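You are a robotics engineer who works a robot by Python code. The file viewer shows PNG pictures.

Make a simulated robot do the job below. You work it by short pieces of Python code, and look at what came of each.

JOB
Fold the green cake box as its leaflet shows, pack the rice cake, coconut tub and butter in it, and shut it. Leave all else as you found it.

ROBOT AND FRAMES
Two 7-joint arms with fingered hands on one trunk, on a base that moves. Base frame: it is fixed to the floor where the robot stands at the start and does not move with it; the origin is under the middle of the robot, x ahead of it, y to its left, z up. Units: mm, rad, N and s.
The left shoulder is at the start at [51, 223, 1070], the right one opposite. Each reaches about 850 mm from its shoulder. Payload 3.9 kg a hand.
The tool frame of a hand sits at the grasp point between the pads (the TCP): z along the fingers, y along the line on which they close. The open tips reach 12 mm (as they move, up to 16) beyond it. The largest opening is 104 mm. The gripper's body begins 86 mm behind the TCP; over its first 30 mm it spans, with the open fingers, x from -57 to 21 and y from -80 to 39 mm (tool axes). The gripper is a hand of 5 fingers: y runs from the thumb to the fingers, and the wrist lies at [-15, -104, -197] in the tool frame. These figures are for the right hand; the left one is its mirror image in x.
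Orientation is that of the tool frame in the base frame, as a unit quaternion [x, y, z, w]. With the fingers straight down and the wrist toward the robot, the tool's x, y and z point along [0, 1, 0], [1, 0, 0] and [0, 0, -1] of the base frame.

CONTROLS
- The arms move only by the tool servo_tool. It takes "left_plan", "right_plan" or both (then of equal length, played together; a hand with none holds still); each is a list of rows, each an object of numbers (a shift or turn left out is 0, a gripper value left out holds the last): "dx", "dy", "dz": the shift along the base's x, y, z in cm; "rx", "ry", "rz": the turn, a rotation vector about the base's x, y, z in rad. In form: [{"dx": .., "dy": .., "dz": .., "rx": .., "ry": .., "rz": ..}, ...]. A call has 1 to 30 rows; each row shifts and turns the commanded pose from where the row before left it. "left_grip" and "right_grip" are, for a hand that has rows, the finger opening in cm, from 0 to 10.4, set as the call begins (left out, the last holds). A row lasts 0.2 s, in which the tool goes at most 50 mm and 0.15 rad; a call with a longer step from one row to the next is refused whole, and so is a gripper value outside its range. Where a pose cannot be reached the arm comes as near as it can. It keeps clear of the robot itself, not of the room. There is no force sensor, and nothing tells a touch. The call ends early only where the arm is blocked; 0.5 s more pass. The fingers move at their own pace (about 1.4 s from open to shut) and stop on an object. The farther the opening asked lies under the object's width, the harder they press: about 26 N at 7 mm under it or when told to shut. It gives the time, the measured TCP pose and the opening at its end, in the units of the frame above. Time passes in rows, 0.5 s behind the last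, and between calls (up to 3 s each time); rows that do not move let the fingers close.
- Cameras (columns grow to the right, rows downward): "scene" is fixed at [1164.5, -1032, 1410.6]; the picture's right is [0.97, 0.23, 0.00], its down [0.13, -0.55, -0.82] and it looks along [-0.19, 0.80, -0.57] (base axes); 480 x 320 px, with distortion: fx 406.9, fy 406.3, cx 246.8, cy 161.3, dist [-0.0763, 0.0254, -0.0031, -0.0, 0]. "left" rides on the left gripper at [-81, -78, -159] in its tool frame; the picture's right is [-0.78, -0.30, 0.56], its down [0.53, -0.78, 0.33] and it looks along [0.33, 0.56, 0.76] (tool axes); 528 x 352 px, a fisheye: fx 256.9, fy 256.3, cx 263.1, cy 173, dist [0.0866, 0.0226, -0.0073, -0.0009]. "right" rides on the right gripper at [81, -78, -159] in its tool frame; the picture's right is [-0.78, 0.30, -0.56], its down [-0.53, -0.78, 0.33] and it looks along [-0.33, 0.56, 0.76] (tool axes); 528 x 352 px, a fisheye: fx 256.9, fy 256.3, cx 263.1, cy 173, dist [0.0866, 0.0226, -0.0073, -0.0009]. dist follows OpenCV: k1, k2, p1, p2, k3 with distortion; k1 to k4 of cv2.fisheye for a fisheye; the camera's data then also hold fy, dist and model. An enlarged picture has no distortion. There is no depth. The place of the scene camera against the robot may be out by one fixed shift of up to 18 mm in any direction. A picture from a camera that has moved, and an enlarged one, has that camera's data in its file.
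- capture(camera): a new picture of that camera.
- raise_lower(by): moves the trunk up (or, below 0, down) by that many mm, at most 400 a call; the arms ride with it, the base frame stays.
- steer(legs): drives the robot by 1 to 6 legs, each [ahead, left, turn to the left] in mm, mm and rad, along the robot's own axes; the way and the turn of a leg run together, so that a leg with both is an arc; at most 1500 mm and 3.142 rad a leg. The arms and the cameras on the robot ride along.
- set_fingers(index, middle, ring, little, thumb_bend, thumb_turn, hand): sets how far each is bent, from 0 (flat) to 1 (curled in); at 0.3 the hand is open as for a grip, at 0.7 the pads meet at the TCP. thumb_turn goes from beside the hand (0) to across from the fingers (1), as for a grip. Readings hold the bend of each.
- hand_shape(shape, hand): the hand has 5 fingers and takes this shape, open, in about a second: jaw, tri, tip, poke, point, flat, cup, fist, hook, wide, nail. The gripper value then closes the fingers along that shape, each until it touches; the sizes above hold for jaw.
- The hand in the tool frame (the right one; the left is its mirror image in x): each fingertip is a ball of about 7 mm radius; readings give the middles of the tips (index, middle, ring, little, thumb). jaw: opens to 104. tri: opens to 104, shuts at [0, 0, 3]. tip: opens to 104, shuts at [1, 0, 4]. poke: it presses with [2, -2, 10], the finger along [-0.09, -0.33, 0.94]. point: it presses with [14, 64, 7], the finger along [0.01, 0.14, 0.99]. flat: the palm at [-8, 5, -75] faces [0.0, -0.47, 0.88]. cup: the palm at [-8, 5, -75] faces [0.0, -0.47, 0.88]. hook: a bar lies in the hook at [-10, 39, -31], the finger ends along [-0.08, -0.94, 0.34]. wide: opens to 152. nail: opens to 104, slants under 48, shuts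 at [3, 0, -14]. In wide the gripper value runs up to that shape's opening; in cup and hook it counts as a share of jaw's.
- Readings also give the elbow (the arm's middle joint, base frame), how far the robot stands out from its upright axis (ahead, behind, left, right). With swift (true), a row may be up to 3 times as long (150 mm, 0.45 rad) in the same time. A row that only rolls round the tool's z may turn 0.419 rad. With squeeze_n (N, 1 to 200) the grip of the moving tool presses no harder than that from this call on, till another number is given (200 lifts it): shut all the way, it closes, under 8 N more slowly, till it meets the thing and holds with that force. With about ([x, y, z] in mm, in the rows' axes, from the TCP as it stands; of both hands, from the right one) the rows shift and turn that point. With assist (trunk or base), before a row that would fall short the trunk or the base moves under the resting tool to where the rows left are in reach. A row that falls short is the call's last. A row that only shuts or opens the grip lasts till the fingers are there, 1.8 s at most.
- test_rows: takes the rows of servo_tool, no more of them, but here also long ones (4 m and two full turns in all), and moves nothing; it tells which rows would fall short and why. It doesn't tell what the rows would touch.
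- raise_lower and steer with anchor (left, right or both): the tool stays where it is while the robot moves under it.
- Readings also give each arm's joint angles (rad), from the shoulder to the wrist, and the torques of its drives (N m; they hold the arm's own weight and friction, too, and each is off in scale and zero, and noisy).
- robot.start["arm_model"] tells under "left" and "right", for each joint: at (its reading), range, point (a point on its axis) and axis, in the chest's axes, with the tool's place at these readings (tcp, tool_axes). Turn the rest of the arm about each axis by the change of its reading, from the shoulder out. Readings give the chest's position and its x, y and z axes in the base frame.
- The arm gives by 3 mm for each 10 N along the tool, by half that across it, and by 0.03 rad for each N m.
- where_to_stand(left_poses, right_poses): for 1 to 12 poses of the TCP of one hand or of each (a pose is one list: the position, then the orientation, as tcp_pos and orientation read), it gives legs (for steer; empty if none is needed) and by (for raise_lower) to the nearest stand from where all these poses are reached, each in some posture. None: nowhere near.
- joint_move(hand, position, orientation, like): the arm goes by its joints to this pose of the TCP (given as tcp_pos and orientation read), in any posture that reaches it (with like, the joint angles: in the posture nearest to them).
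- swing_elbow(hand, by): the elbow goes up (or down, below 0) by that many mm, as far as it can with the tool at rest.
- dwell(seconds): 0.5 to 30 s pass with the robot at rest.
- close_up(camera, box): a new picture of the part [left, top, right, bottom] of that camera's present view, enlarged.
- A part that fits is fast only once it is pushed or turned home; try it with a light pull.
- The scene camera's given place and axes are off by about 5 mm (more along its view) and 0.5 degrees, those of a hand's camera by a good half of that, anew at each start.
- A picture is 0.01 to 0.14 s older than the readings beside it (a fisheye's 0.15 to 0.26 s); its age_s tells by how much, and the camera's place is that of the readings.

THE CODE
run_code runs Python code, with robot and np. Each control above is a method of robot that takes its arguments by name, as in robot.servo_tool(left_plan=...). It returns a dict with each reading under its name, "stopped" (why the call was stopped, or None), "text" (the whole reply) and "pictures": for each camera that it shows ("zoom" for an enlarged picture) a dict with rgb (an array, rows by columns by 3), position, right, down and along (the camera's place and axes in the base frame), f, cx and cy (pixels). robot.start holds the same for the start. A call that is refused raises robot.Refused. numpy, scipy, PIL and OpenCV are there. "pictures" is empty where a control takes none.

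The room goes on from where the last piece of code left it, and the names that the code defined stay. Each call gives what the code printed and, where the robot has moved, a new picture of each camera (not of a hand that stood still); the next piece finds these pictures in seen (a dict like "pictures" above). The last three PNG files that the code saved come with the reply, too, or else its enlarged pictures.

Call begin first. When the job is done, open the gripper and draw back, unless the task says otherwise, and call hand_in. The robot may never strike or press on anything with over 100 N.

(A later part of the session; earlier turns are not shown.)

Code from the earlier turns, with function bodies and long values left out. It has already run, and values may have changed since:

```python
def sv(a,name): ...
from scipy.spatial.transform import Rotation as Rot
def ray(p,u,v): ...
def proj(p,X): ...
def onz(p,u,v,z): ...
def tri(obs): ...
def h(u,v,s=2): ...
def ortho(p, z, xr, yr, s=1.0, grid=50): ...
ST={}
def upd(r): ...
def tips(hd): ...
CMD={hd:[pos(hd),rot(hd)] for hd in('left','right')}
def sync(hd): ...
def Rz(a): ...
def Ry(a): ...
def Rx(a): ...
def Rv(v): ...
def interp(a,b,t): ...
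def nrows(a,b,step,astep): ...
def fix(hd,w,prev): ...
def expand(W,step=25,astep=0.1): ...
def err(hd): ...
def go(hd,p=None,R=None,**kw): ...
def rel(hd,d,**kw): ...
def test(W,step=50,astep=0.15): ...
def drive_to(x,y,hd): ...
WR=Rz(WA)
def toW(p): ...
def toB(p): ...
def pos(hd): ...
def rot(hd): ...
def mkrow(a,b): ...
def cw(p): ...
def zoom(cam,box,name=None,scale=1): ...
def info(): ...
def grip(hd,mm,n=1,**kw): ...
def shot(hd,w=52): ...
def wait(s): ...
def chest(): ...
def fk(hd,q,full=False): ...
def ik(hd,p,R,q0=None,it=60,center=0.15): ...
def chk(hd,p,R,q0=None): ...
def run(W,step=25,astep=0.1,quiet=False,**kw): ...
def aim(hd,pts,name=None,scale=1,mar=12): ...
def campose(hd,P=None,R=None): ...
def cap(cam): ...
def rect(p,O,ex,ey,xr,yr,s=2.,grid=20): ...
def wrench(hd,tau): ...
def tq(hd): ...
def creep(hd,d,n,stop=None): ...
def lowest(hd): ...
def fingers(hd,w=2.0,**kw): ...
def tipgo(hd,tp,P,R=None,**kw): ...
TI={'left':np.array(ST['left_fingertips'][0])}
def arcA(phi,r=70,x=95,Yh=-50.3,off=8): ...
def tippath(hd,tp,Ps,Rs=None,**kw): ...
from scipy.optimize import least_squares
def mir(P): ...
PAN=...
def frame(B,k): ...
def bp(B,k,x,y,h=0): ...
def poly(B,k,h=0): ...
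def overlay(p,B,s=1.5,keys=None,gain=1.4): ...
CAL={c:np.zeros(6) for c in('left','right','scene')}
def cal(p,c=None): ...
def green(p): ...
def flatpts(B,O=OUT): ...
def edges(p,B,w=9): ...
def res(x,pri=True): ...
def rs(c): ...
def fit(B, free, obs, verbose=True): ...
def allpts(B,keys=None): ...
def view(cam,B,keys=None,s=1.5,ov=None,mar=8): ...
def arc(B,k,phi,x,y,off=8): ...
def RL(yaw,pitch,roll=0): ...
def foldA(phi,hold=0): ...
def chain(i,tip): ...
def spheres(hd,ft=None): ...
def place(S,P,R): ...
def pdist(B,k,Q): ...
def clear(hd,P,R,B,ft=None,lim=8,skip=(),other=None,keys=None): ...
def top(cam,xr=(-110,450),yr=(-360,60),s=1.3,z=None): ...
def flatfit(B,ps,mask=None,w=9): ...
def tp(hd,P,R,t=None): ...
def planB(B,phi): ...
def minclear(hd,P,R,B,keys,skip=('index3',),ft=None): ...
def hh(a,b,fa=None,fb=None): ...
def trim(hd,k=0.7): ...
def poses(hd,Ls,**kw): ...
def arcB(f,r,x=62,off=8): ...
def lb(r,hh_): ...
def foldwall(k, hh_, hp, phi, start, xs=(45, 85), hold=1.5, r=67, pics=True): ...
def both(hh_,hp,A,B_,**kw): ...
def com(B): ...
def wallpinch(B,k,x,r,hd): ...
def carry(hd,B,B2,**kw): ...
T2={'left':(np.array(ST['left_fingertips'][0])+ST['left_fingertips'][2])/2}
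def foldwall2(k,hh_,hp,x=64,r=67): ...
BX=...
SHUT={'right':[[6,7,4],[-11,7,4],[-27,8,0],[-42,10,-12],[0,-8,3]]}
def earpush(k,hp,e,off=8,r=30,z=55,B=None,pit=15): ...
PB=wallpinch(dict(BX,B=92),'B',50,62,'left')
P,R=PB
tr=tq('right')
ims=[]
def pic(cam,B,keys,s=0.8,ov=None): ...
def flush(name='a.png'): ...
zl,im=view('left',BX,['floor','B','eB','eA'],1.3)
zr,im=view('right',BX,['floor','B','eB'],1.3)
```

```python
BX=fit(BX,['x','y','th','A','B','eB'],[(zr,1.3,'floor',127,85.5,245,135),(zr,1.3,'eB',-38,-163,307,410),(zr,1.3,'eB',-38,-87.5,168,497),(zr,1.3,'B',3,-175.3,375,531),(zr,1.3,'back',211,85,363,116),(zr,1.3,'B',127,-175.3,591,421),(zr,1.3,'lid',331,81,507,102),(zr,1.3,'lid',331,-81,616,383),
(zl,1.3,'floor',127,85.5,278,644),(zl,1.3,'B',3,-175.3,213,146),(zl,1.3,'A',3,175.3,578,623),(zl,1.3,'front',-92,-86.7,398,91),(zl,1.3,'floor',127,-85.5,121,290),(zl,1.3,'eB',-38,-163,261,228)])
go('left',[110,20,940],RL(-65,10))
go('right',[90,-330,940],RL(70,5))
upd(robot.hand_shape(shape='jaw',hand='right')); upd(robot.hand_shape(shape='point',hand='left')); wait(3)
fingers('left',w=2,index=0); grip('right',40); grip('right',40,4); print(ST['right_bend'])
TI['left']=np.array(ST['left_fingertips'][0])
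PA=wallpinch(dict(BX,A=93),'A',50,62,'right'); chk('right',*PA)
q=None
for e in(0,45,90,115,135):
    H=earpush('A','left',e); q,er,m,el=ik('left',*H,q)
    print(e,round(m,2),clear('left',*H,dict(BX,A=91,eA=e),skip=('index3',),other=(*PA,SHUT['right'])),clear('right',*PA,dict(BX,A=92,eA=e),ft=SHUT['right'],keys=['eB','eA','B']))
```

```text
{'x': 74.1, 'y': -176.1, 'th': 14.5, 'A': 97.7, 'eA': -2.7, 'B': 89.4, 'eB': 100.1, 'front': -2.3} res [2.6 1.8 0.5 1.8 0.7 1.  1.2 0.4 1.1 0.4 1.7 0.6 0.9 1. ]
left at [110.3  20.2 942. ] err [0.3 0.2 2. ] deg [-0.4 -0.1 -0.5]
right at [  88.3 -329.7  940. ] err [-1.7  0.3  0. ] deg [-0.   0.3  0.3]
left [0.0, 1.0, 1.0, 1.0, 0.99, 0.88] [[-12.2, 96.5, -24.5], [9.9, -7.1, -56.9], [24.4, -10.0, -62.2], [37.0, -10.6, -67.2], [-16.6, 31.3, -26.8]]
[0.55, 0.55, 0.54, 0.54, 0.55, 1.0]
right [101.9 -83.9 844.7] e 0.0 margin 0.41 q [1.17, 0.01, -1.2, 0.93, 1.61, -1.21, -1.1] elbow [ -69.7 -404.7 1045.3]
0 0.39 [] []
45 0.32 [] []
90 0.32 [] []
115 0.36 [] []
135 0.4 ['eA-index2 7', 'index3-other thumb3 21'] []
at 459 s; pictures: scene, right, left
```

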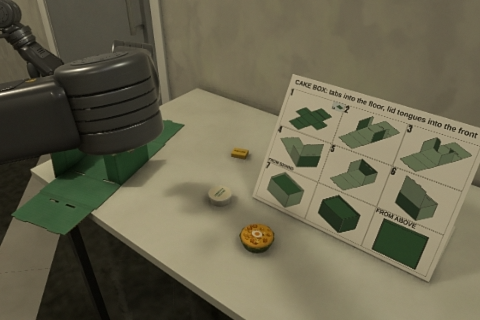

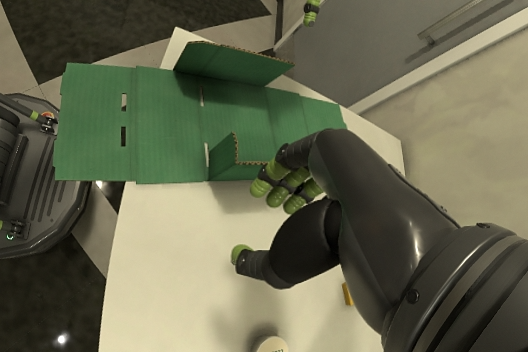

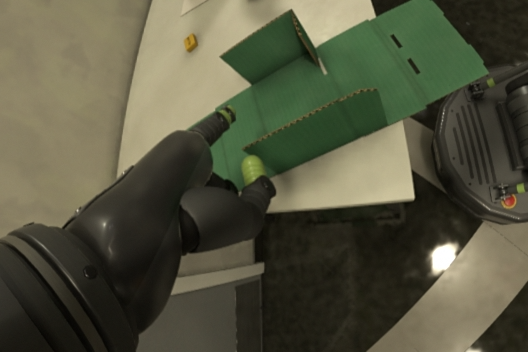

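```python
go('left',*earpush('A','left',-5,off=60,z=80)); trim('left')
P,R=PA
go('right',P+[0,-4,70],R); trim('right')
go('right',P+[0,-2,0],R,step=15)
grip('right',0,1,squeeze_n=200); grip('right',0,2); print(ST['right_bend'],ST['right_fingertips'])
B2=dict(BX,x=88,y=-185,th=5); carry('right',BX,B2,step=10,astep=0.06); BX=B2
go('left',*earpush('A','left',-5,off=40,z=60),step=15); trim('left')
go('left',*earpush('A','left',-2,off=20),step=12); trim('left')
z1=pic('right',dict(BX,A=94),['floor','A','eA'],1.1); flush()
```

```text
left at [-37.9  45.9 865.9] err [-0.4  1.1  0.7] deg [-0.2  0.2 -0.1]
right at [100.7 -88.1 917. ] err [-1.2 -0.2  2.3] deg [-0.3 -0.2 -0.2]
right at [100.8 -86.4 842.5] err [-1.1 -0.5 -2.2] deg [-0.   0.3  0. ]
[0.7, 0.71, 0.72, 0.71, 0.7, 1.0] [[6.2, 8.1, 3.9], [-9.8, 4.2, 4.9], [-27.2, 0.8, -0.4], [-43.4, 3.9, -12.1], [3.2, -4.9, 2.3]]
right at [ 129.6 -101.   843.3] err [-0.7 -0.3 -1.4] deg [-0.1  0.4  0.1]
left at [ 15.6  31.1 844.9] err [ 1.2 -0.6  0.1] deg [-0.   0.1 -0. ]
left at [ 12.2  10.1 838.4] err [-1.2 -0.1 -1.1] deg [0.2 0.  0.1]
at 472 s; pictures: scene, right, left, a.png
```

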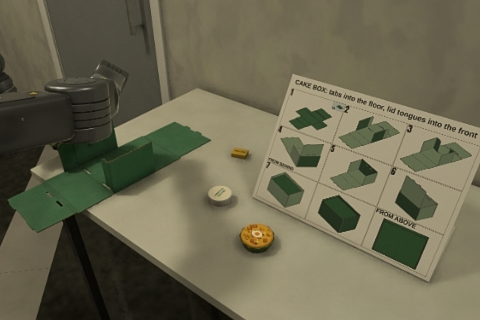

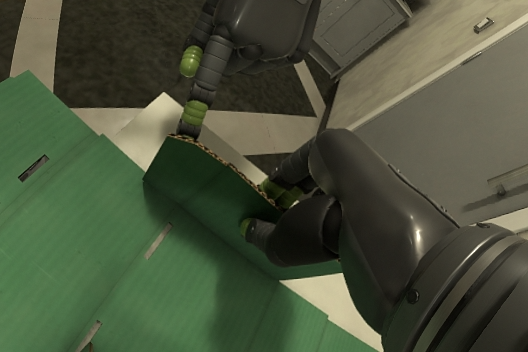

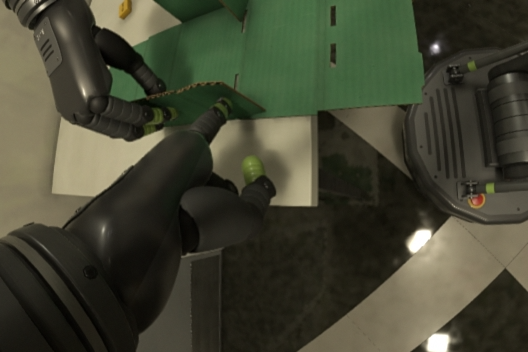

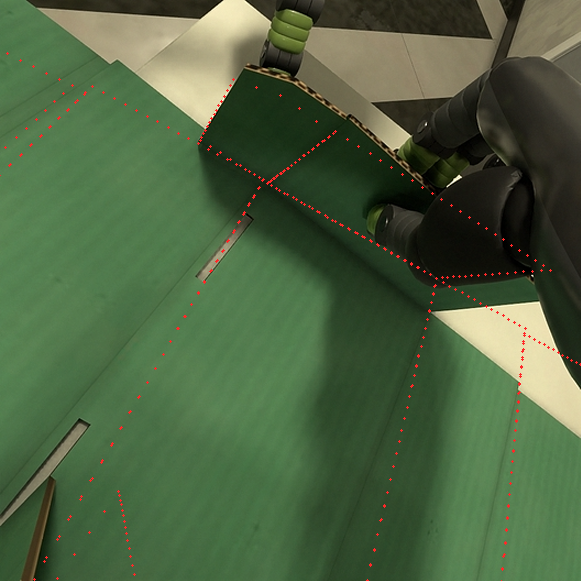

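```python
tl=tq('left')
poses('left',[earpush('A','left',e) for e in(0,12,25,40,55,70)],step=6,astep=0.08,quiet=True)
z1=pic('right',dict(BX,A=91,eA=70),['floor','A','eA'])
poses('left',[earpush('A','left',e) for e in(85,100,110,120,128)],step=6,astep=0.08,quiet=True)
print(tips('left')[0],wrench('left',tq('left')-tl))
z2=pic('right',dict(BX,A=91,eA=128),['floor','A','eA'])
wait(1.5)
poses('left',[earpush('A','left',e,off=o) for e,o in((115,10),(100,14),(75,20),(55,30))],step=10,quiet=True)
z3=pic('right',dict(BX,A=91,eA=90),['floor','A','eA']); flush()
```

```text
[  95.3 -128.8  838.5] [-2.4  0.4  3.1]
at 484 s; pictures: scene, left, a.png
```

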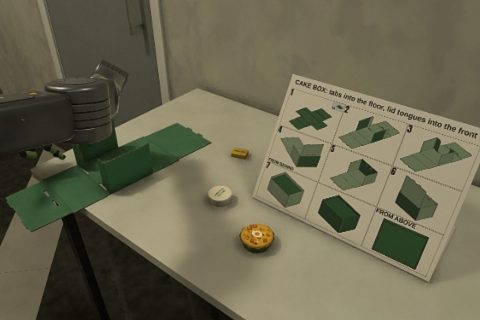

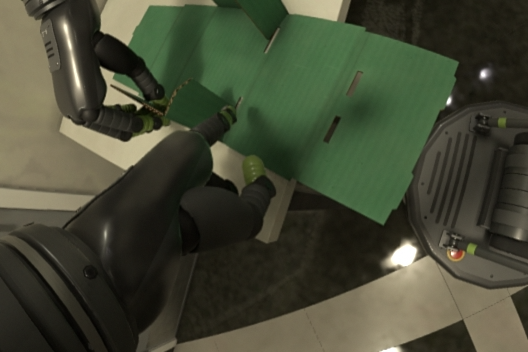

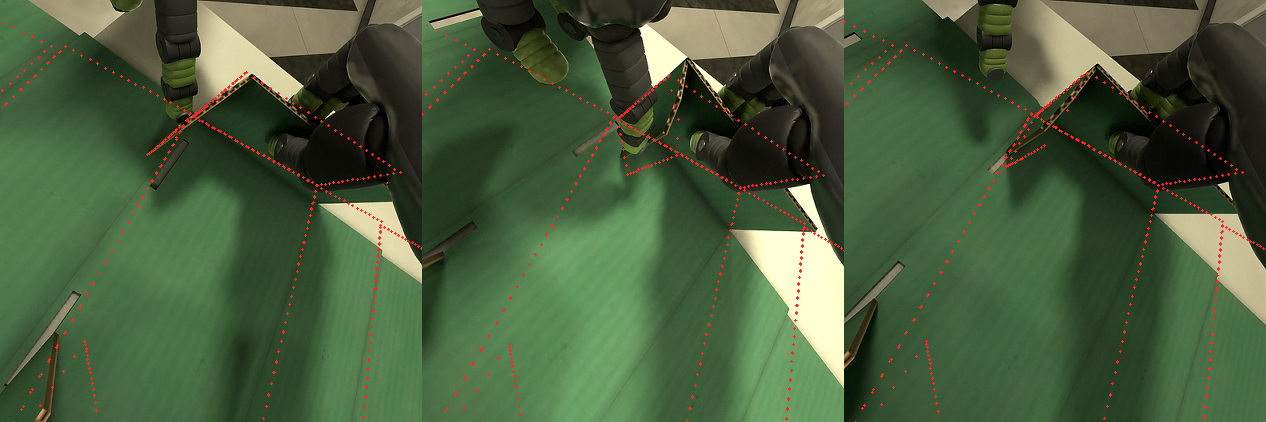

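```python
grip('right',40,1); grip('right',40,1)
rel('right',[0,0,65],step=15)
go('left',*earpush('A','left',70,off=50,z=100),quiet=True)
BX.update(A=92,eA=95,th=-6,x=78)
z1=pic('right',BX,['floor','eB','eA'],1.3); z2=pic('left',BX,['floor','eB','eA'],1.3); flush()
```

```text
right at [ 129.3 -100.2  909.3] err [-1.   0.4 -0.4] deg [-0.1  0.4  0.3]
at 488 s; pictures: scene, right, left, a.png
```

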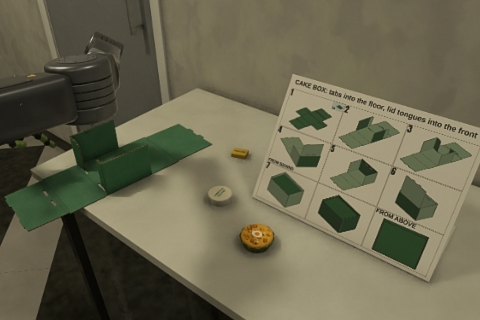

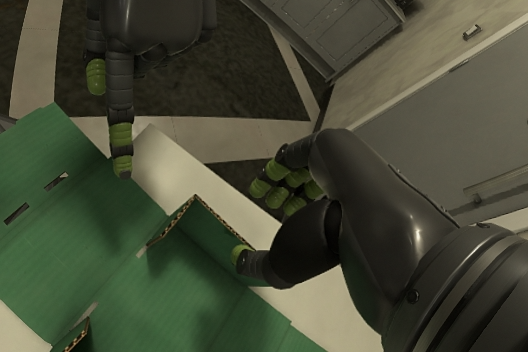

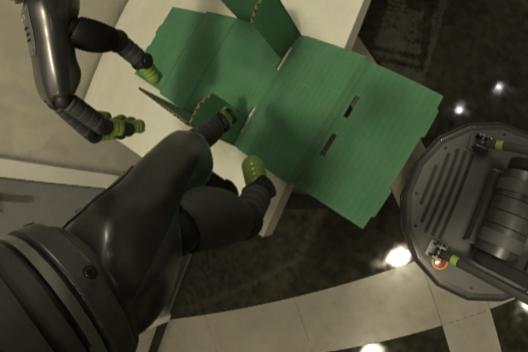

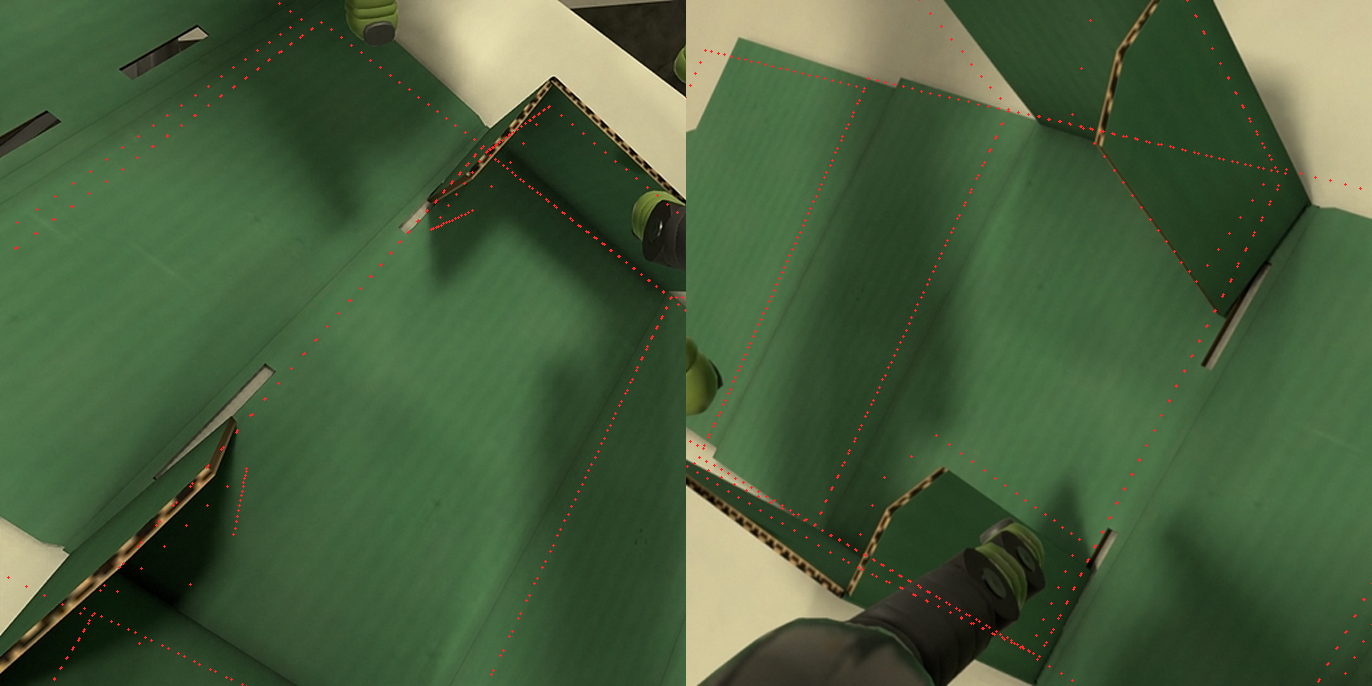

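```python
BX=fit(BX,['x','y','th','A','B','eB','eA'],[(z1,1.3,'A',3,175.3,553,78),(z1,1.3,'floor',127,85.5,668,293),(z1,1.3,'floor',0,86,488,125),(z1,1.3,'floor',0,-86,67,551),(z1,1.3,'eB',-38,-87.5,232,420),(z1,1.3,'eA',-38,163,428,203),(z1,1.3,'floor',7,-29,270,369),(z1,1.3,'floor',7,29,403,230),
(z2,1.3,'floor',127,-85.5,1037-686,122),(z2,1.3,'back',211,-85,902-686,78),(z2,1.3,'lid',331,-81,739-686,38),(z2,1.3,'floor',3,-86,1309-686,204),(z2,1.3,'eB',-38,-163,1100-686,144),(z2,1.3,'eB',-38,-87.5,1223-686,316),(z2,1.3,'A',3,175.3,847-686,595),(z2,1.3,'eA',-38,163,945-686,469),(z2,1.3,'floor',7,29,1112-686,532),(z2,1.3,'floor',7,-29,1208-686,366)])
go('right',[40,-250,900],RL(20,0))
z1=aim('right',np.array([bp(BX,'floor',-5,20),bp(BX,'floor',15,90),bp(BX,'floor',3,85,25)]),mar=3); z2=aim('right',np.array([bp(BX,'floor',-5,-20),bp(BX,'floor',15,-90),bp(BX,'floor',3,-85,25)]),mar=3)
ims+=[np.clip(z['rgb']*1.5,0,255).astype(np.uint8) for z in(z1,z2)]; flush()
```

```text
{'x': 68.1, 'y': -175.4, 'th': -9.4, 'A': 94.4, 'eA': 92.5, 'B': 88.1, 'eB': 98.3, 'front': -2.3} res [ 4.4  3.1  2.1  1.6  0.8 10.7  0.6  1.1  0.9  2.   3.   0.9  0.5  1.5
  3.   3.5  1.5  2.3]
right at [  38.9 -251.7  900. ] err [-1.1 -1.7  0. ] deg [ 0.1  0.1 -0.2]
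at 491 s; pictures: scene, right, a.png
```

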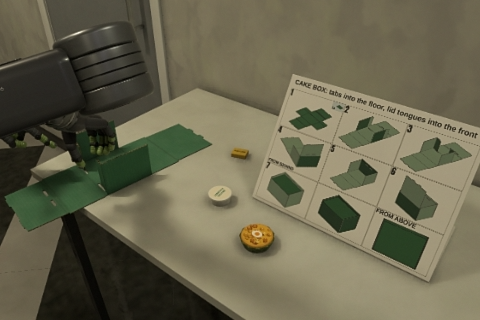

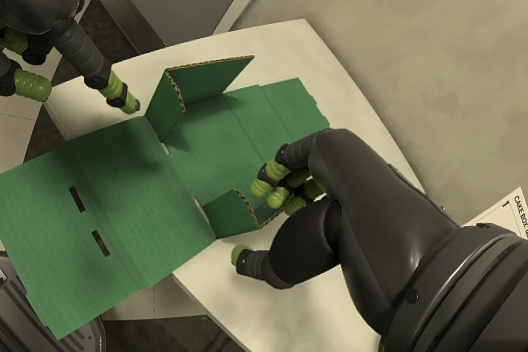

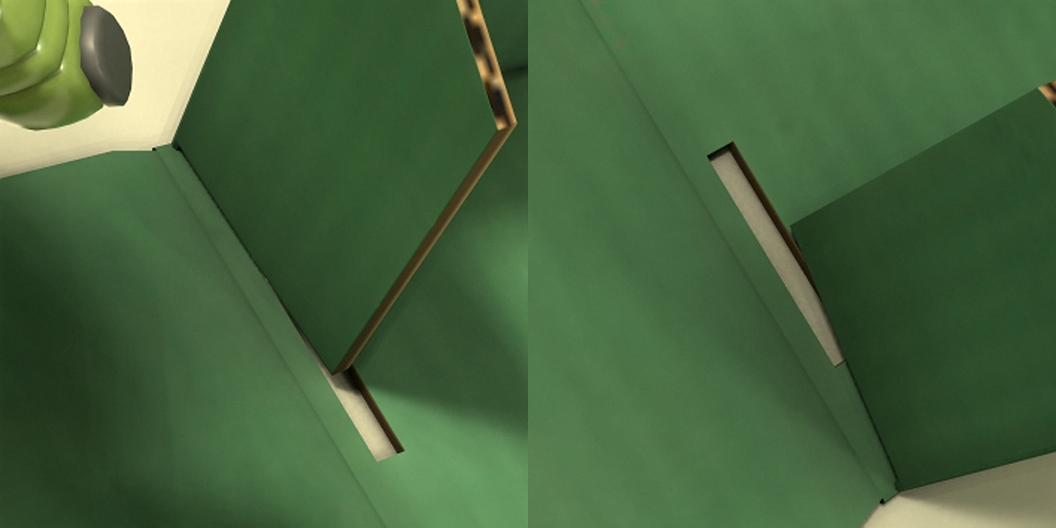

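```python
go('left',[20,-10,930],RL(-25,0))
z1=pic('right',BX,['floor','A','B'],1.4,['floor','A','B','eA','eB']); z2=pic('left',BX,['floor','A','B'],1.4,['floor','A','B','eA','eB']); flush()
```

```text
left at [ 20.  -10.5 929.9] err [-0.  -0.5 -0.1] deg [-0.1 -0.5 -0.1]
at 493 s; pictures: scene, left, a.png
```

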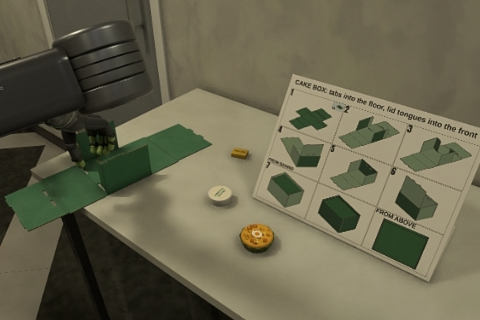

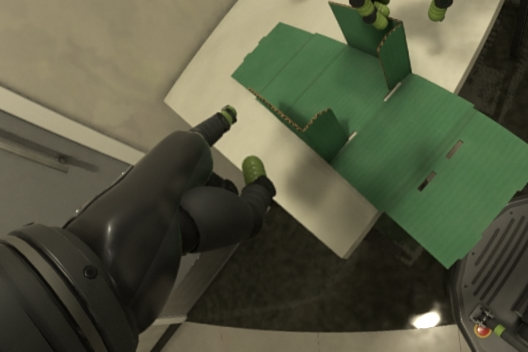

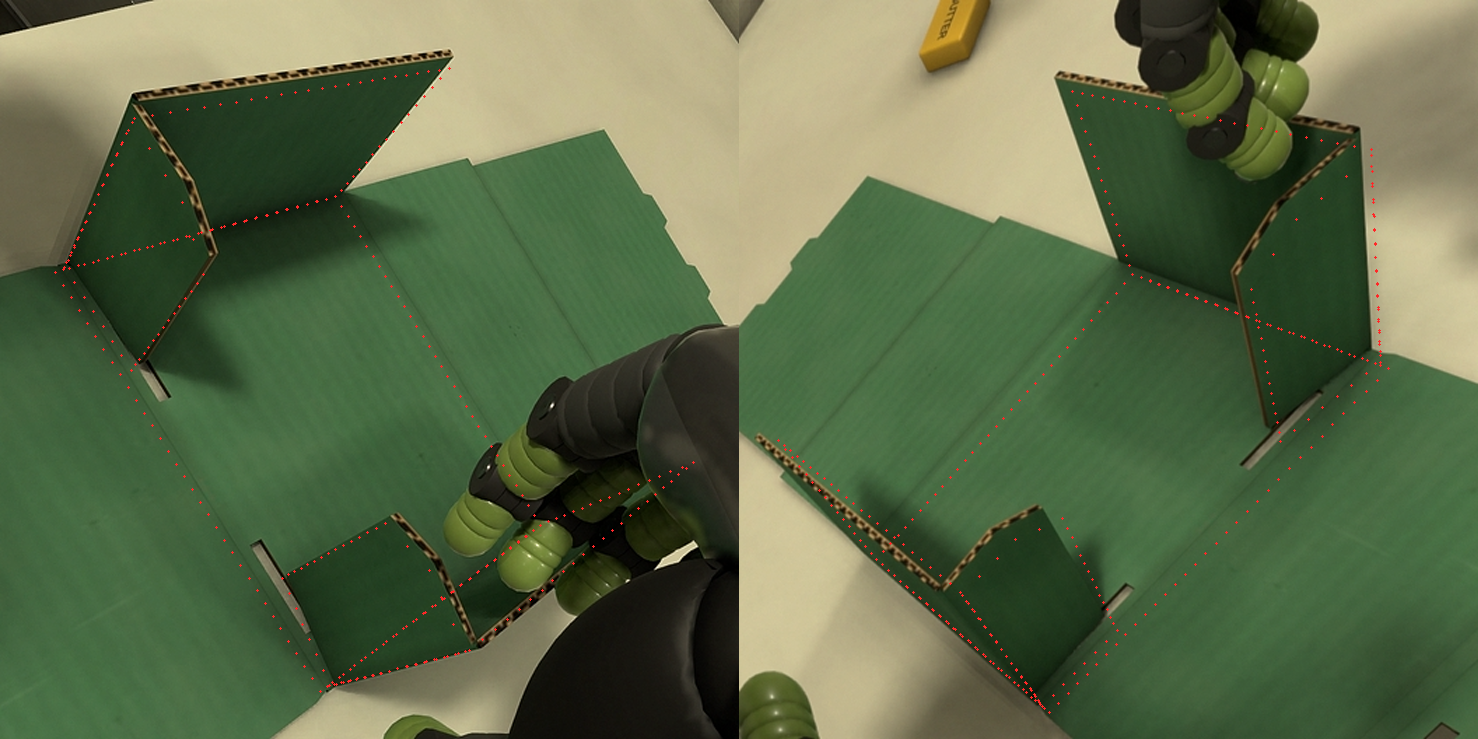

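```python
def fit2(B,free,obs,extra=None):
    cams=[]; 
    for o in obs:
        if not any(o[0] is c for c in cams): cams.append(o[0])
    n=len(free)
    def r(z):
        b=dict(B,**dict(zip(free,z[:n]))); o=[]
        Q=[cal(c,CAL[c['cam']]+z[n+6*i:n+6*i+6]) for i,c in enumerate(cams)]
        for p,sc,k,xx,yy,u,v,*hh_ in obs:
            q=Q[[c is p for c in cams].index(True)]; hq=hh_[0] if hh_ else 0
            if k in('A','B','eA','eB') and abs(yy)>100: yy=yy+np.sign(yy)*b.get('dh',0)
            P=bp(b,k,xx,yy,hq); d=ray(q,*h(u,v,sc)); e=P-q['position']; o+=list((e-d*(e@d))/0.6)
        return np.r_[o,z[n:]/np.tile([1.5,1.5,1.5,3,3,3],len(cams)),(np.array(z[:n])-[B.get(f,0) for f in free])*0.01]
    s=least_squares(r,np.r_[[B.get(f,0) for f in free],np.zeros(6*len(cams))],loss='soft_l1'); b=dict(B,**{f:round(float(v),1) for f,v in zip(free,s.x)})
    print(b,'res',np.linalg.norm(s.fun[:3*len(obs)].reshape(-1,3),axis=1)*0.6); return b
o=739
OB=[(z1,1.4,'A',3,175.3,135,97),(z1,1.4,'A',127,175.3,451,53),(z1,1.4,'floor',127,85,345,191,1),(z1,1.4,'back',211,85,467,159,1),(z1,1.4,'lid',331,81,604,129,1),(z1,1.4,'B',3,-175.3,480,645),(z1,1.4,'floor',4.5,-29,250,544,1),(z1,1.4,'floor',4.5,29,160,402,1),(z1,1.4,'floor',9,29,171,397,1),(z1,1.4,'eA',-38,163,213,253),(z1,1.4,'eB',-38,-163,395,515),
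(z2,1.4,'A',3,175.3,944-o,587),(z2,1.4,'A',127,175.3,758-o,437),(z2,1.4,'B',127,-175.3,1056-o,74),(z2,1.4,'B',3,-175.3,1359-o,128),(z2,1.4,'floor',127,-85,1121-o,261,1),(z2,1.4,'back',211,-85,1000-o,217,1),(z2,1.4,'lid',331,-81,868-o,177,1),(z2,1.4,'floor',9,-29,1240-o,464,1),(z2,1.4,'floor',9,29,1125-o,583,1),(z2,1.4,'eA',-38,163,1040-o,507),(z2,1.4,'eB',-38,-163,1235-o,273),(z2,1.4,'back',211,85,781-o,476,1)]
BX=fit2(BX,['x','y','th','A','B','eA','eB','dh'],OB)
```

```text
{'x': 68.3, 'y': -175.1, 'th': -9.2, 'A': 92.3, 'eA': 95.1, 'B': 88.6, 'eB': 99.8, 'front': -2.3, 'dh': 1.0} res [0.2 0.3 1.6 0.3 0.1 0.5 0.2 0.2 0.4 0.2 0.2 1.  0.7 0.4 0.5 0.7 0.4 0.1
 0.4 0.9 0.1 0.4 0.6]
at 493 s; pictures: none, as the robot has not moved
```

```python
for k in('A','B','eA','eB'): PAN[k]=[(a,b+np.sign(b)*(1 if abs(b)>100 else 0)) for a,b in PAN[k]]
BX.pop('dh'); BX['front']=0
go('left',[20,110,960],RL(-35,0))
P,R=wallpinch(BX,'A',62,66,'right'); chk('right',P,R)
go('right',P+[0,0,70],R); trim('right')
go('right',P,R,step=15)
grip('right',0,1,squeeze_n=200); grip('right',0,2)
B2=dict(BX,x=100,y=-110,th=-45); B3=dict(BX,x=105,y=-64,th=-83)
print(allpts(dict(B2,th=-52)).min(0),allpts(dict(B2,th=-52)).max(0),allpts(dict(B3,th=-90)).min(0))
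carry('right',BX,B2,step=10,astep=0.06); carry('right',B2,B3,step=10,astep=0.06); BX=dict(B3,th=-88)
grip('right',40,1); grip('right',40,1)
rel('right',[0,0,70],step=15)
z1=pic('right',BX,['floor','A','B','front','back'],1.2); z2=pic('left',BX,['floor','A','B','front','inner'],1.2); flush()
```

```text
left at [ 20.8 110.6 960. ] err [0.8 0.6 0. ] deg [-0.  -0.3 -0.4]
right [ 142.7 -103.2  848.7] e 0.0 margin 0.51 q [1.18, 0.11, -1.22, 1.06, 1.44, -1.03, -0.64] elbow [ -68.7 -436.5 1041.3]
right at [ 141.5 -104.2  916.7] err [-1.2 -1.  -2. ] deg [-0.2  0.1  0.3]
right at [ 142.6 -103.2  849.2] err [-0.2  0.1  0.5] deg [-0.3 -0.   0.2]
[ -77.5 -420.7  782.8] [367.6  85.9 873.6] [  17.3 -401.   782.8]
right at [201.7 -95.3 847.8] err [-0.8 -0.  -0.9] deg [ 0.1 -0.1  0.1]
right at [ 194.3 -115.2  848.6] err [-0.5  0.2 -0.1] deg [-0.1 -0.3 -0.3]
right at [ 193.1 -114.8  919.6] err [-1.7  0.6  0.9] deg [-0.1 -0.3 -0.2]
at 510 s; pictures: scene, right, left, a.png
```

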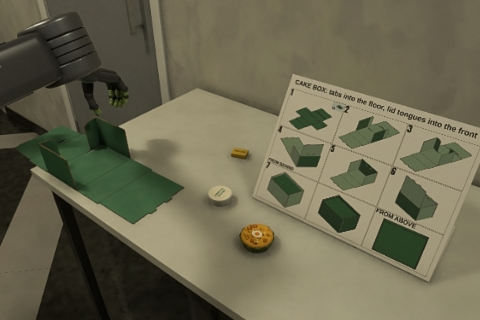

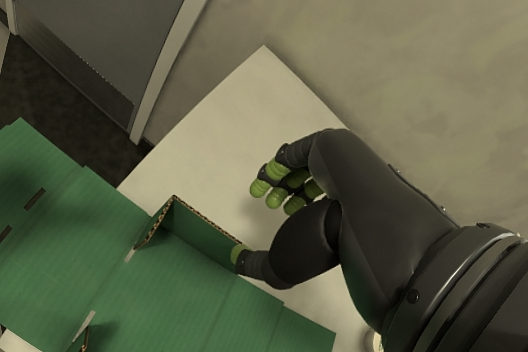

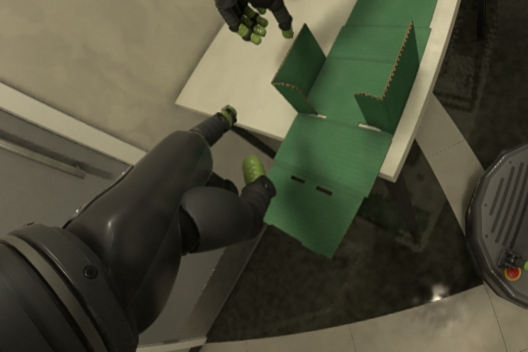

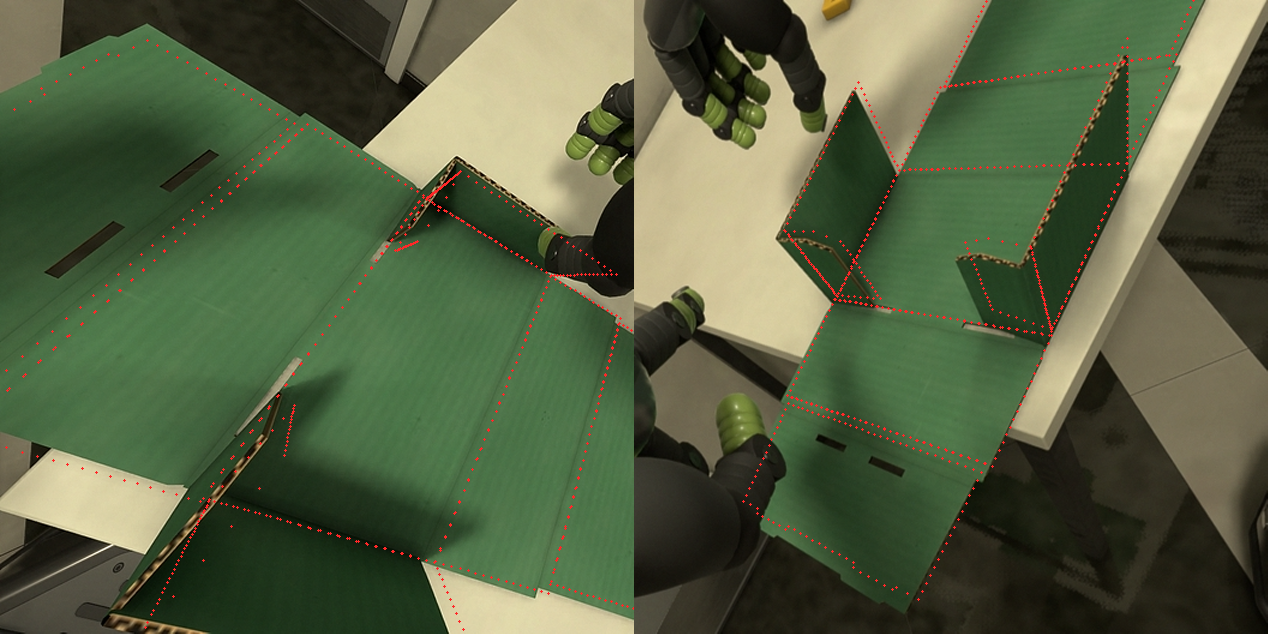

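```python
o=634
BX=fit2(BX,['x','y','th','A','B'],[(z1,1.2,'A',3,176.3,456,158),(z1,1.2,'floor',127,85,548,273,1),(z1,1.2,'floor',127,-85,423,561,1),(z1,1.2,'back',211,-85,535,597,1),(z1,1.2,'front',-92,86.7,305,114,1),(z1,1.2,'floor',7,-29,297,360,1),(z1,1.2,'floor',7,29,375,261,1),(z1,1.2,'B',3,-176.3,107,619),
(z2,1.2,'A',3,176.3,779-o,237),(z2,1.2,'A',127,176.3,853-o,92),(z2,1.2,'B',127,-176.3,1126-o,57),(z2,1.2,'B',3,-176.3,1024-o,264),(z2,1.2,'back',211,-85,1179-o,66,1),(z2,1.2,'floor',127,85,897-o,176,1),(z2,1.2,'front',-92,-86.7,983-o,480,1),(z2,1.2,'floor',7,-29,964-o,326,1)])
go('right',[110,-260,950],RL(70,10))
upd(robot.hand_shape(shape='point',hand='right')); wait(3)
fingers('right',w=4,index=0,ring=0); fingers('right',w=2,index=0,ring=0)
T2['right']=(np.array(ST['right_fingertips'][0])+ST['right_fingertips'][2])/2
def braceF(dz=-2.5,x=10,pit=9,z=8): return tp('right',bp(BX,'floor',x,0,z+dz),RL(BX['th']+180,pit),T2['right'])
def pushF(f,r=74,off=8): return tp('left',bp(dict(BX,front=f),'front',-r,0,-off),RL(BX['th'],np.interp(f,[0,35,65,95],[-12,-10,-3,5])))
def st(f,g): return dict(BX,front=f,strip=g/2,inner=g/2)
def pushI(f,g,r=65,off=8): return tp('left',bp(st(f,g),'inner',-98-r,0,-off),RL(BX['th'],np.interp(f+g,[60,120,190],[-5,10,30])))
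chk('right',*braceF())
print(clear('right',*braceF(),st(90,0),skip=('index3','ring3')))
for f in(-15,0,45,90):
    q,e,m,el=ik('left',*pushF(f)); print(f,round(m,2),clear('left',*pushF(f),st(max(f,0),0),skip=('index3',),other=braceF()))
for f,g in((58,0),(90,30),(90,60),(90,80),(90,100)):
    q,e,m,el=ik('left',*pushI(f,g)); print(f,g,round(m,2),clear('left',*pushI(f,g),st(f,g),skip=('index3',),other=braceF()),clear('right',*braceF(),st(f,g),keys=['inner']))
```

```text
{'x': 105.0, 'y': -55.2, 'th': -89.2, 'A': 90.5, 'eA': 95.1, 'B': 88.6, 'eB': 99.8, 'front': 0} res [0.3 1.5 1.6 0.6 0.5 1.7 1.6 0.5 1.6 1.2 0.8 0.7 0.3 1.4 0.2 1.6]
right at [ 110.2 -260.5  950.4] err [ 0.2 -0.5  0.4] deg [ 0.1 -0.4  0.1]
right [0.0, 1.0, 0.04, 1.0, 0.98, 0.87] [[11.8, 95.9, -24.0], [-10.4, -6.7, -56.9], [-32.6, 94.0, -19.7], [-37.5, -9.2, -66.5], [18.3, 30.7, -27.6]]
right [0.0, 1.0, 0.0, 1.0, 0.98, 0.87] [[11.8, 95.9, -24.0], [-10.4, -6.7, -56.9], [-33.1, 97.1, -24.2], [-37.5, -9.2, -66.5], [18.3, 30.7, -27.6]]
right [  95.9 -164.4  779.6] e 0.0 margin 0.60 q [1.08, 0.2, -1.29, 1.17, 1.36, -1.13, -0.75] elbow [ -84.7 -465.2 1019.5]
['floor-middle1 7']
-15 0.49 ['strip-index2 6', 'inner-palm -10']
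0 0.51 ['front-index2 -8', 'strip-index2 -8', 'inner-thumb2 -11']
45 0.58 ['front-index2 6', 'strip-index2 6', 'inner-index2 7']
90 0.68 []
58 0 0.5 [] ['table-index3 -1']
90 30 0.61 [] ['table-index3 -1']
90 60 0.61 [] ['table-index3 -1']
90 80 0.59 ['index3-other palm 27'] ['table-index3 -1']
90 100 0.57 ['index3-other palm 8'] ['inner-palm -12', 'table-index3 -1']
at 526 s; pictures: scene, right
```

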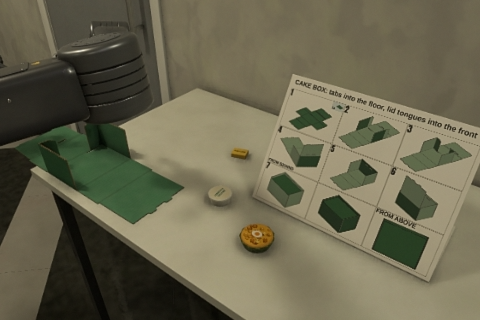

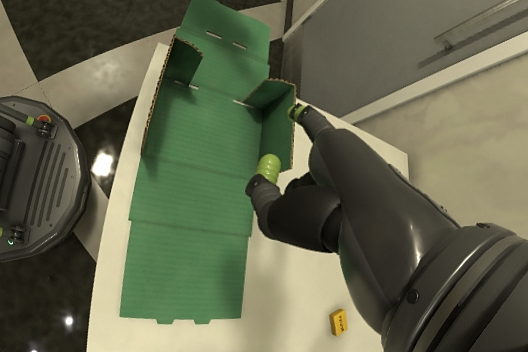

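```python
def pushF(f,r=74,off=8): return tp('left',bp(dict(BX,front=f),'front',-r,0,-off),RL(BX['th']+8,np.interp(f,[0,30,60,95],[-45,-22,-3,5])))
q=None
for f in(-12,0,15,30,45,60,90):
    q,e,m,el=ik('left',*pushF(f),q); print(f,round(e),round(m,2),el,clear('left',*pushF(f),st(max(f,0),0),skip=('index3',),other=braceF()))
P,R=pushF(-12)
for d in([0,140,130],[0,140,0]): chk('left',P+d,R); print(clear('left',P+d,R,BX))
P2,R2=braceF(0)
for d in([0,-40,110],[0,-30,50],[0,-12,8]): print(clear('right',P2+d,R2,BX))
```

```text
-12 58 0.3 [-171.8  162.3  953.7] []
0 49 0.29 [-170.2  159.5  953.4] ['front-index2 3', 'strip-index2 3', 'inner-index2 4']
15 1 0.09 [-130.6  159.   995.8] ['front-index2 4', 'strip-index2 4', 'inner-index2 5']
30 0 0.53 [-197.5  209.   966.1] ['front-index2 5', 'strip-index2 5', 'inner-index2 6']
45 0 0.64 [-206.   238.5  988.1] ['front-index2 7', 'strip-index2 7']
60 0 0.71 [-197.9  258.3 1021.6] []
90 0 0.75 [-177.2  259.3 1049.7] []
left [108.3 207.7 804. ] e 55.0 margin 0.08 q [0.86, 0.7, -0.34, 0.33, 2.05, -1.93, -1.97] elbow [-170.1  231.4 1016.8]
[]
left [108.3 207.7 674. ] e 127.5 margin 0.19 q [0.74, 0.67, -0.58, 0.33, 2.28, -1.82, -2.12] elbow [-185.6  219.6  986.6]
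[]
[]
[]
['floor-index3 8']
at 526 s; pictures: none, as the robot has not moved
```

```python
def pushF(f,r=74,off=8): return tp('left',bp(dict(BX,front=f),'front',-r,0,-off),RL(np.interp(f,[0,50],[-40,BX['th']+5]),np.interp(f,[0,30,60,95],[-42,-22,-3,5])))
q=None
for f in(-12,0,15,30,45,60,90):
    q,e,m,el=ik('left',*pushF(f),q); print(f,round(e),round(m,2),el,clear('left',*pushF(f),st(max(f,0),0),skip=('index3',),other=braceF()))
P,R=pushF(-12)
for d in([-60,150,130],[-60,150,0],[-30,70,0]): chk('left',P+d,R); print(clear('left',P+d,R,BX))
print(test({'left':[(P+[-60,150,130],R),(P+[-60,150,0],R),(P,R)]+[pushF(f) for f in(0,15,30,45,60,90)]})['text'])
```

```text
-12 0 1.16 [-276.1  268.7  977.4] []
0 0 1.23 [-292.1  274.   977. ] ['front-index2 2', 'strip-index2 3', 'inner-index2 4']
15 0 1.23 [-266.6  293.9 1018.2] ['front-index2 3', 'strip-index2 3', 'inner-index2 5']
30 0 1.19 [-235.7  292.4 1040.3] ['front-index2 5', 'strip-index2 5', 'inner-index2 6']
45 0 0.93 [-193.4  275.1 1056.5] ['front-index2 7', 'strip-index2 7']
60 0 0.88 [-174.5  271.3 1079.9] []
90 0 0.89 [-159.1  265.1 1098.1] []
left [  9.5 210.4 806.8] e 0.0 margin 0.79 q [-0.14, 0.53, 0.52, 1.45, 1.91, -1.22, -1.5] elbow [-400.2  199.5  900.6]
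[]
left [  9.5 210.4 676.8] e 0.0 margin 0.61 q [0.09, 0.4, 0.59, 0.91, 1.75, -1.4, -1.92] elbow [-336.4  162.5  880.8]
[]
left [ 39.5 130.4 676.8] e 0.0 margin 1.08 q [0.38, 0.98, -1.2, 1.11, 0.49, 0.83, 0.45] elbow [-296.9  287.5  993. ]
[]
every row is in reach
left fingertips at the last pose, as now bent (base frame): [[522.0, -229.0, 859.0], [433.0, -174.0, 897.0], [436.0, -159.0, 902.0], [440.0, -148.0, 907.0], [458.0, -212.0, 865.0]]
at 526 s; pictures: scene
```

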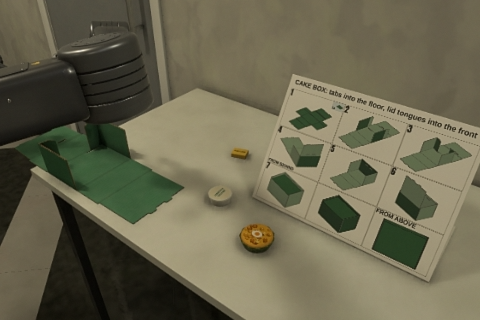

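```python
P2,R2=braceF(0)
go('right',P2+[0,-40,130],R2); trim('right')
go('right',P2+[0,-30,50],R2,step=15,quiet=True); go('right',P2+[0,-6,7],R2,step=12); trim('right')
go('left',P+[-60,150,200],RL(-38,-20),quiet=True)
go('left',P+[-60,150,0],R,quiet=True); go('left',P+[-30,70,-5],R); trim('left'); go('left',P,R,step=15); trim('left')
print(tips('left')[0],tips('right')[[0,2]])
z1=pic('right',BX,['floor','eA','eB'],1.1); z2=pic('scene',BX,['floor','A','B','front','inner'],1.4); flush()
```

```text
right at [  94.2 -205.2  914. ] err [-1.6 -0.8  1.9] deg [ 0.3 -0.3 -0.3]
right at [  97.5 -169.6  787. ] err [ 1.7  0.8 -2.1] deg [-0.1  0.1  0.2]
NOTE ['left hand out of reach, approached as far as the arm can: row 1 (row 1: joint 3, 5 at its end (1 is at the shoulder); short by 4.0 mm and 0.017 rad)']
left was off by [  0.2   1.1 180.4] now [  9.7 211.5 857.2]
NOTE ['left hand out of reach, approached as far as the arm can: row 1 (row 1: joint 3, 5 at its end (1 is at the shoulder); short by 17.0 mm and 0.035 rad)']
left was off by [-29.6  78.9 181. ] now [  9.9 209.3 852.8]
NOTE ['left hand out of reach, approached as far as the arm can: row 1 (row 1: joint 3, 5 at its end (1 is at the shoulder); short by 14.0 mm and 0.017 rad)']
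left was off by [-60.9 147.2 174.9] now [  8.6 207.6 851.7]
[ 63.5 149.2 912.4] [[ 83.3 -72.3 796.9]
 [128.1 -70.3 797. ]]
at 535 s; pictures: scene, right, left, a.png
```

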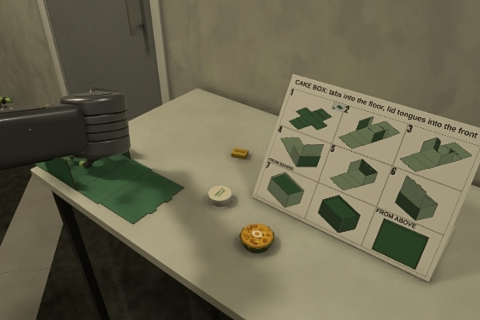

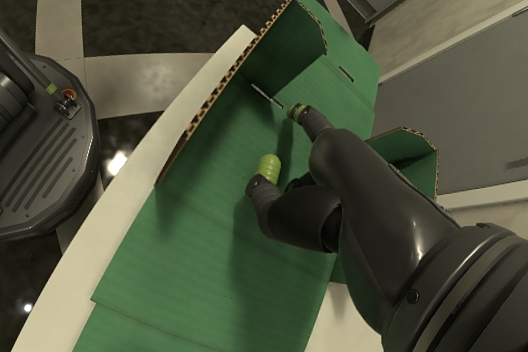

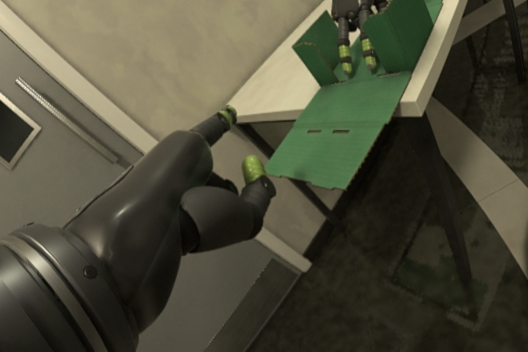

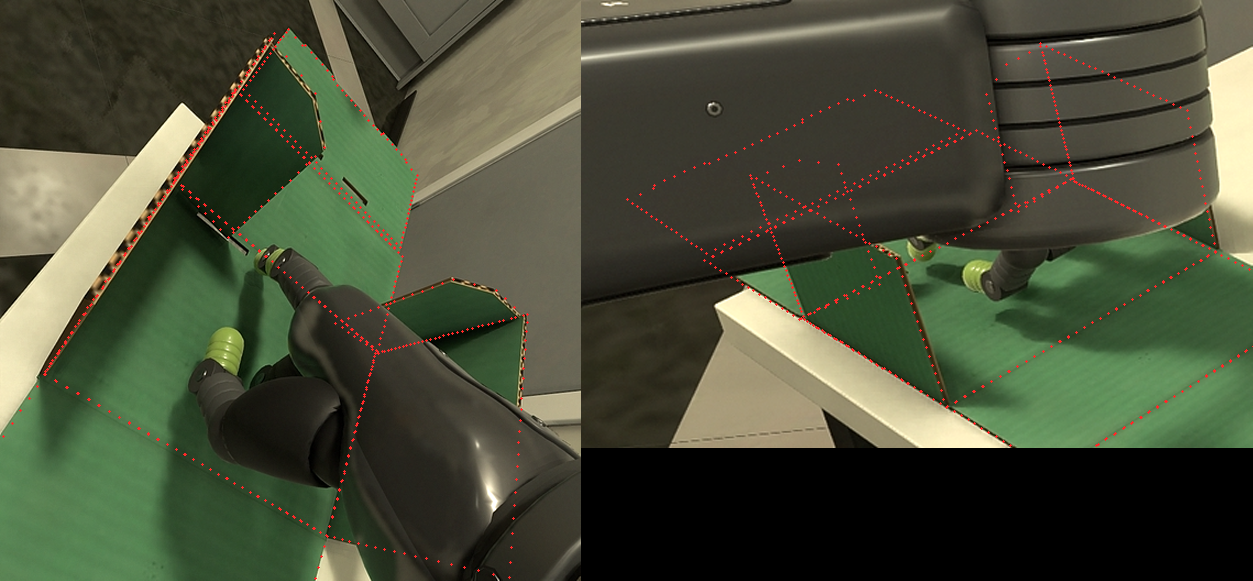

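```python
_run=run
class Halt(Exception): pass
def run(W,**kw):
    if not _run(W,**kw): raise Halt('move failed')
    return True
info()
q=np.array([0.09,0.4,0.59,0.91,1.75,-1.4,-1.92])
for H in[(P+[-60,150,100],R),(P+[-60,150,0],R),(P+[-30,70,0],R),(P,R)]+[pushF(f) for f in(0,15,30,45,60,90)]+[pushI(90,60)]: q=chk('left',*H,q)
```

```text
robot [-392.9 -199.2    0. ] 0.3 chest [-407.7 -199.1 1171.6] [-287.0, 105.0]
left [  8.6 207.6 851.7] elbow [-376.2  348.9 1151.9] q [1.962, 1.648, -2.475, 1.775, 2.875, -0.415, -1.716] fingers [0.0, 1.0, 1.0, 1.0, 0.99, 0.88]
right [  96.9 -170.6  788.3] elbow [ -52.9 -478.9 1103.4] q [1.403, 0.229, -1.801, 1.215, 1.812, -0.848, -0.738] fingers [0.0, 1.0, 0.0, 1.0, 0.98, 0.87]
left [  9.5 210.4 776.8] e 0.0 margin 0.68 q [-0.06, 0.44, 0.6, 1.38, 1.79, -1.32, -1.54] elbow [-381.8  173.4  877.1]
left [  9.5 210.4 676.8] e 0.0 margin 0.61 q [0.08, 0.4, 0.6, 0.95, 1.74, -1.4, -1.89] elbow [-340.3  161.   872.3]
left [ 39.5 130.4 676.8] e 0.0 margin 0.67 q [0.05, 0.26, 0.48, 1.15, 1.7, -1.23, -1.8] elbow [-349.4  119.1  855.8]
left [ 69.5  60.4 676.8] e 0.0 margin 0.60 q [0.06, 0.19, 0.33, 1.23, 1.67, -1.06, -1.76] elbow [-346.    94.1  849.7]
left [ 69.4  63.7 692. ] e 0.0 margin 0.61 q [0.04, 0.21, 0.32, 1.29, 1.67, -1.05, -1.7] elbow [-351.8   99.6  850.5]
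left [ 72.6  80.8 722.3] e 0.0 margin 0.84 q [0.14, 0.44, 0.13, 1.31, 1.63, -1.16, -1.5] elbow [-320.8  167.2  877.8]
left [ 83.2  91.4 754. ] e 0.0 margin 0.75 q [0.35, 0.65, -0.16, 1.25, 1.68, -1.26, -1.42] elbow [-271.1  221.1  925.3]
left [100.4  92.4 784.7] e 0.0 margin 0.65 q [0.67, 0.76, -0.55, 1.16, 1.75, -1.35, -1.44] elbow [-212.5  242.9  980.7]
left [106.9  84.6 813.4] e 0.0 margin 0.67 q [0.87, 0.82, -0.83, 1.24, 1.74, -1.34, -1.32] elbow [-187.5  254.6 1021.2]
left [107.1  51.5 838.8] e 0.0 margin 0.71 q [1.03, 0.83, -1.03, 1.38, 1.69, -1.29, -1.1] elbow [-168.9  255.  1048.3]
left [116.6 -11.  926.9] e 0.0 margin 0.60 q [1.46, 0.68, -1.4, 1.44, 1.68, -1.41, -0.82] elbow [-104.6  215.4 1132.1]
at 535 s; pictures: none, as the robot has not moved
```

```python
upd(robot.swing_elbow(hand='left',by=-270)); sync('left'); info()
```

```text
robot [-392.9 -199.2    0. ] 0.3 chest [-407.6 -199.1 1171.6] [-287.0, 105.0]
left [  8.7 207.8 851.8] elbow [-376.2  348.9 1151.9] q [1.962, 1.649, -2.473, 1.775, 2.876, -0.415, -1.716] fingers [0.0, 1.0, 1.0, 1.0, 0.99, 0.88]
right [  96.9 -170.6  788.3] elbow [ -52.9 -478.9 1103.4] q [1.403, 0.229, -1.801, 1.215, 1.812, -0.848, -0.738] fingers [0.0, 1.0, 0.0, 1.0, 0.98, 0.87]
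at 536 s; pictures: scene
```

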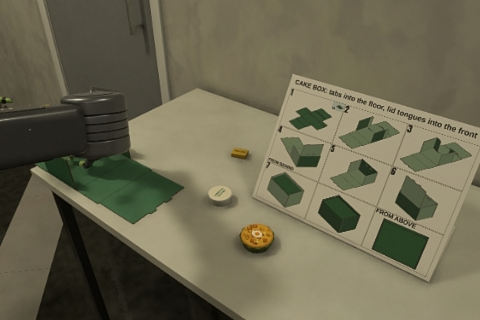

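```python
def jmove(hd,P,R,like=None):
    kw={} if like is None else dict(like=[float(a) for a in like])
    r=upd(robot.joint_move(hand=hd,position=[float(a) for a in toB(P)],orientation=[float(a) for a in Rot.from_matrix(WR@R).as_quat()],**kw)); CMD[hd]=[np.array(P,float),R]
    print(hd,'at',pos(hd),err(hd)[0],ST[hd+'_joint angles'])
    if r['stopped']: sync(hd); raise Halt()
go('left',[10,230,950],RL(-40,-5))
upd(robot.swing_elbow(hand='left',by=-200)); sync('left'); info()
```

```text
left at [ 10.8 231.2 949. ] err [ 0.8  1.2 -1. ] deg [-0.   0.2  0.1]
robot [-392.9 -199.2    0. ] 0.4 chest [-405.7 -197.4 1165.3] [-287.0, 105.0]
left [  9.4 230.5 947.1] elbow [-375.3  348.2 1136.5] q [2.435, 1.688, -2.395, 1.826, 1.902, -0.963, -0.653] fingers [0.0, 1.0, 1.0, 1.0, 0.99, 0.88]
right [  96.  -170.6  787.1] elbow [ -49.9 -480.4 1095.9] q [1.421, 0.236, -1.803, 1.234, 1.813, -0.852, -0.723] fingers [0.0, 1.0, 0.0, 1.0, 0.98, 0.87]
at 539 s; pictures: scene, left
```

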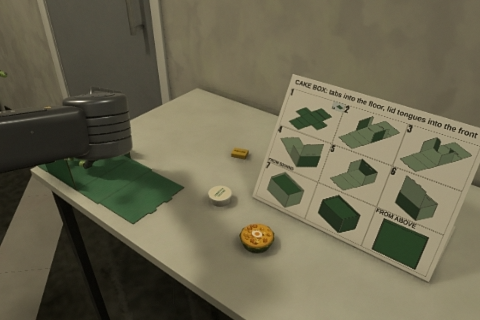

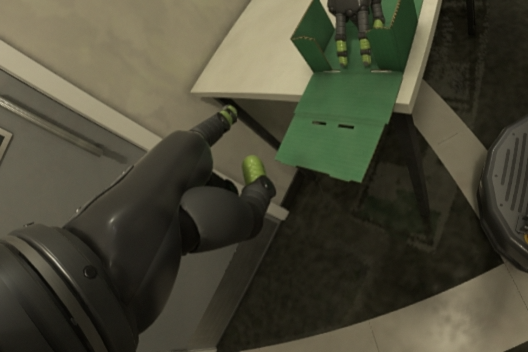

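```python
Pt,Rt=np.array([10,240,930.]),RL(-40,-25)
qt=chk('left',Pt,Rt,[-0.06,0.44,0.4,1.38,1.79,-1.32,-1.54]); q0=np.array(ST['left_joint angles'])
print(np.array([fk('left',q0+(qt-q0)*t)[0] for t in np.linspace(0,1,6)]))
jmove('left',Pt,Rt,qt); info()
```

```text
left [ 10. 240. 930.] e 0.0 margin 0.75 q [-0.14, 0.87, 0.6, 1.76, 1.74, -1.26, -0.9] elbow [-389.5  284.3  960.6]
[[  10.7  232.4  948.8]
 [  42.8  217.7  994.4]
 [  75.3  153.9 1010.9]
 [  87.3  106.4 1006.6]
 [  75.3  131.3  981.6]
 [  10.   240.   930. ]]
left at [  9.9 240.3 929.6] [-0.1  0.3 -0.4] [-0.138, 0.866, 0.604, 1.754, 1.742, -1.267, -0.899]
robot [-392.9 -199.2    0. ] 0.3 chest [-405.5 -197.5 1165. ] [-280.0, 111.0]
left [  9.9 240.3 929.6] elbow [-390.   277.8  961.1] q [-0.138, 0.866, 0.604, 1.754, 1.742, -1.267, -0.899] fingers [0.0, 1.0, 1.0, 1.0, 0.99, 0.88]
right [  97.3 -169.5  788.5] elbow [ -47.8 -479.3 1094.2] q [1.426, 0.237, -1.803, 1.236, 1.813, -0.852, -0.721] fingers [0.0, 1.0, 0.0, 1.0, 0.98, 0.87]
at 544 s; pictures: scene, left
```

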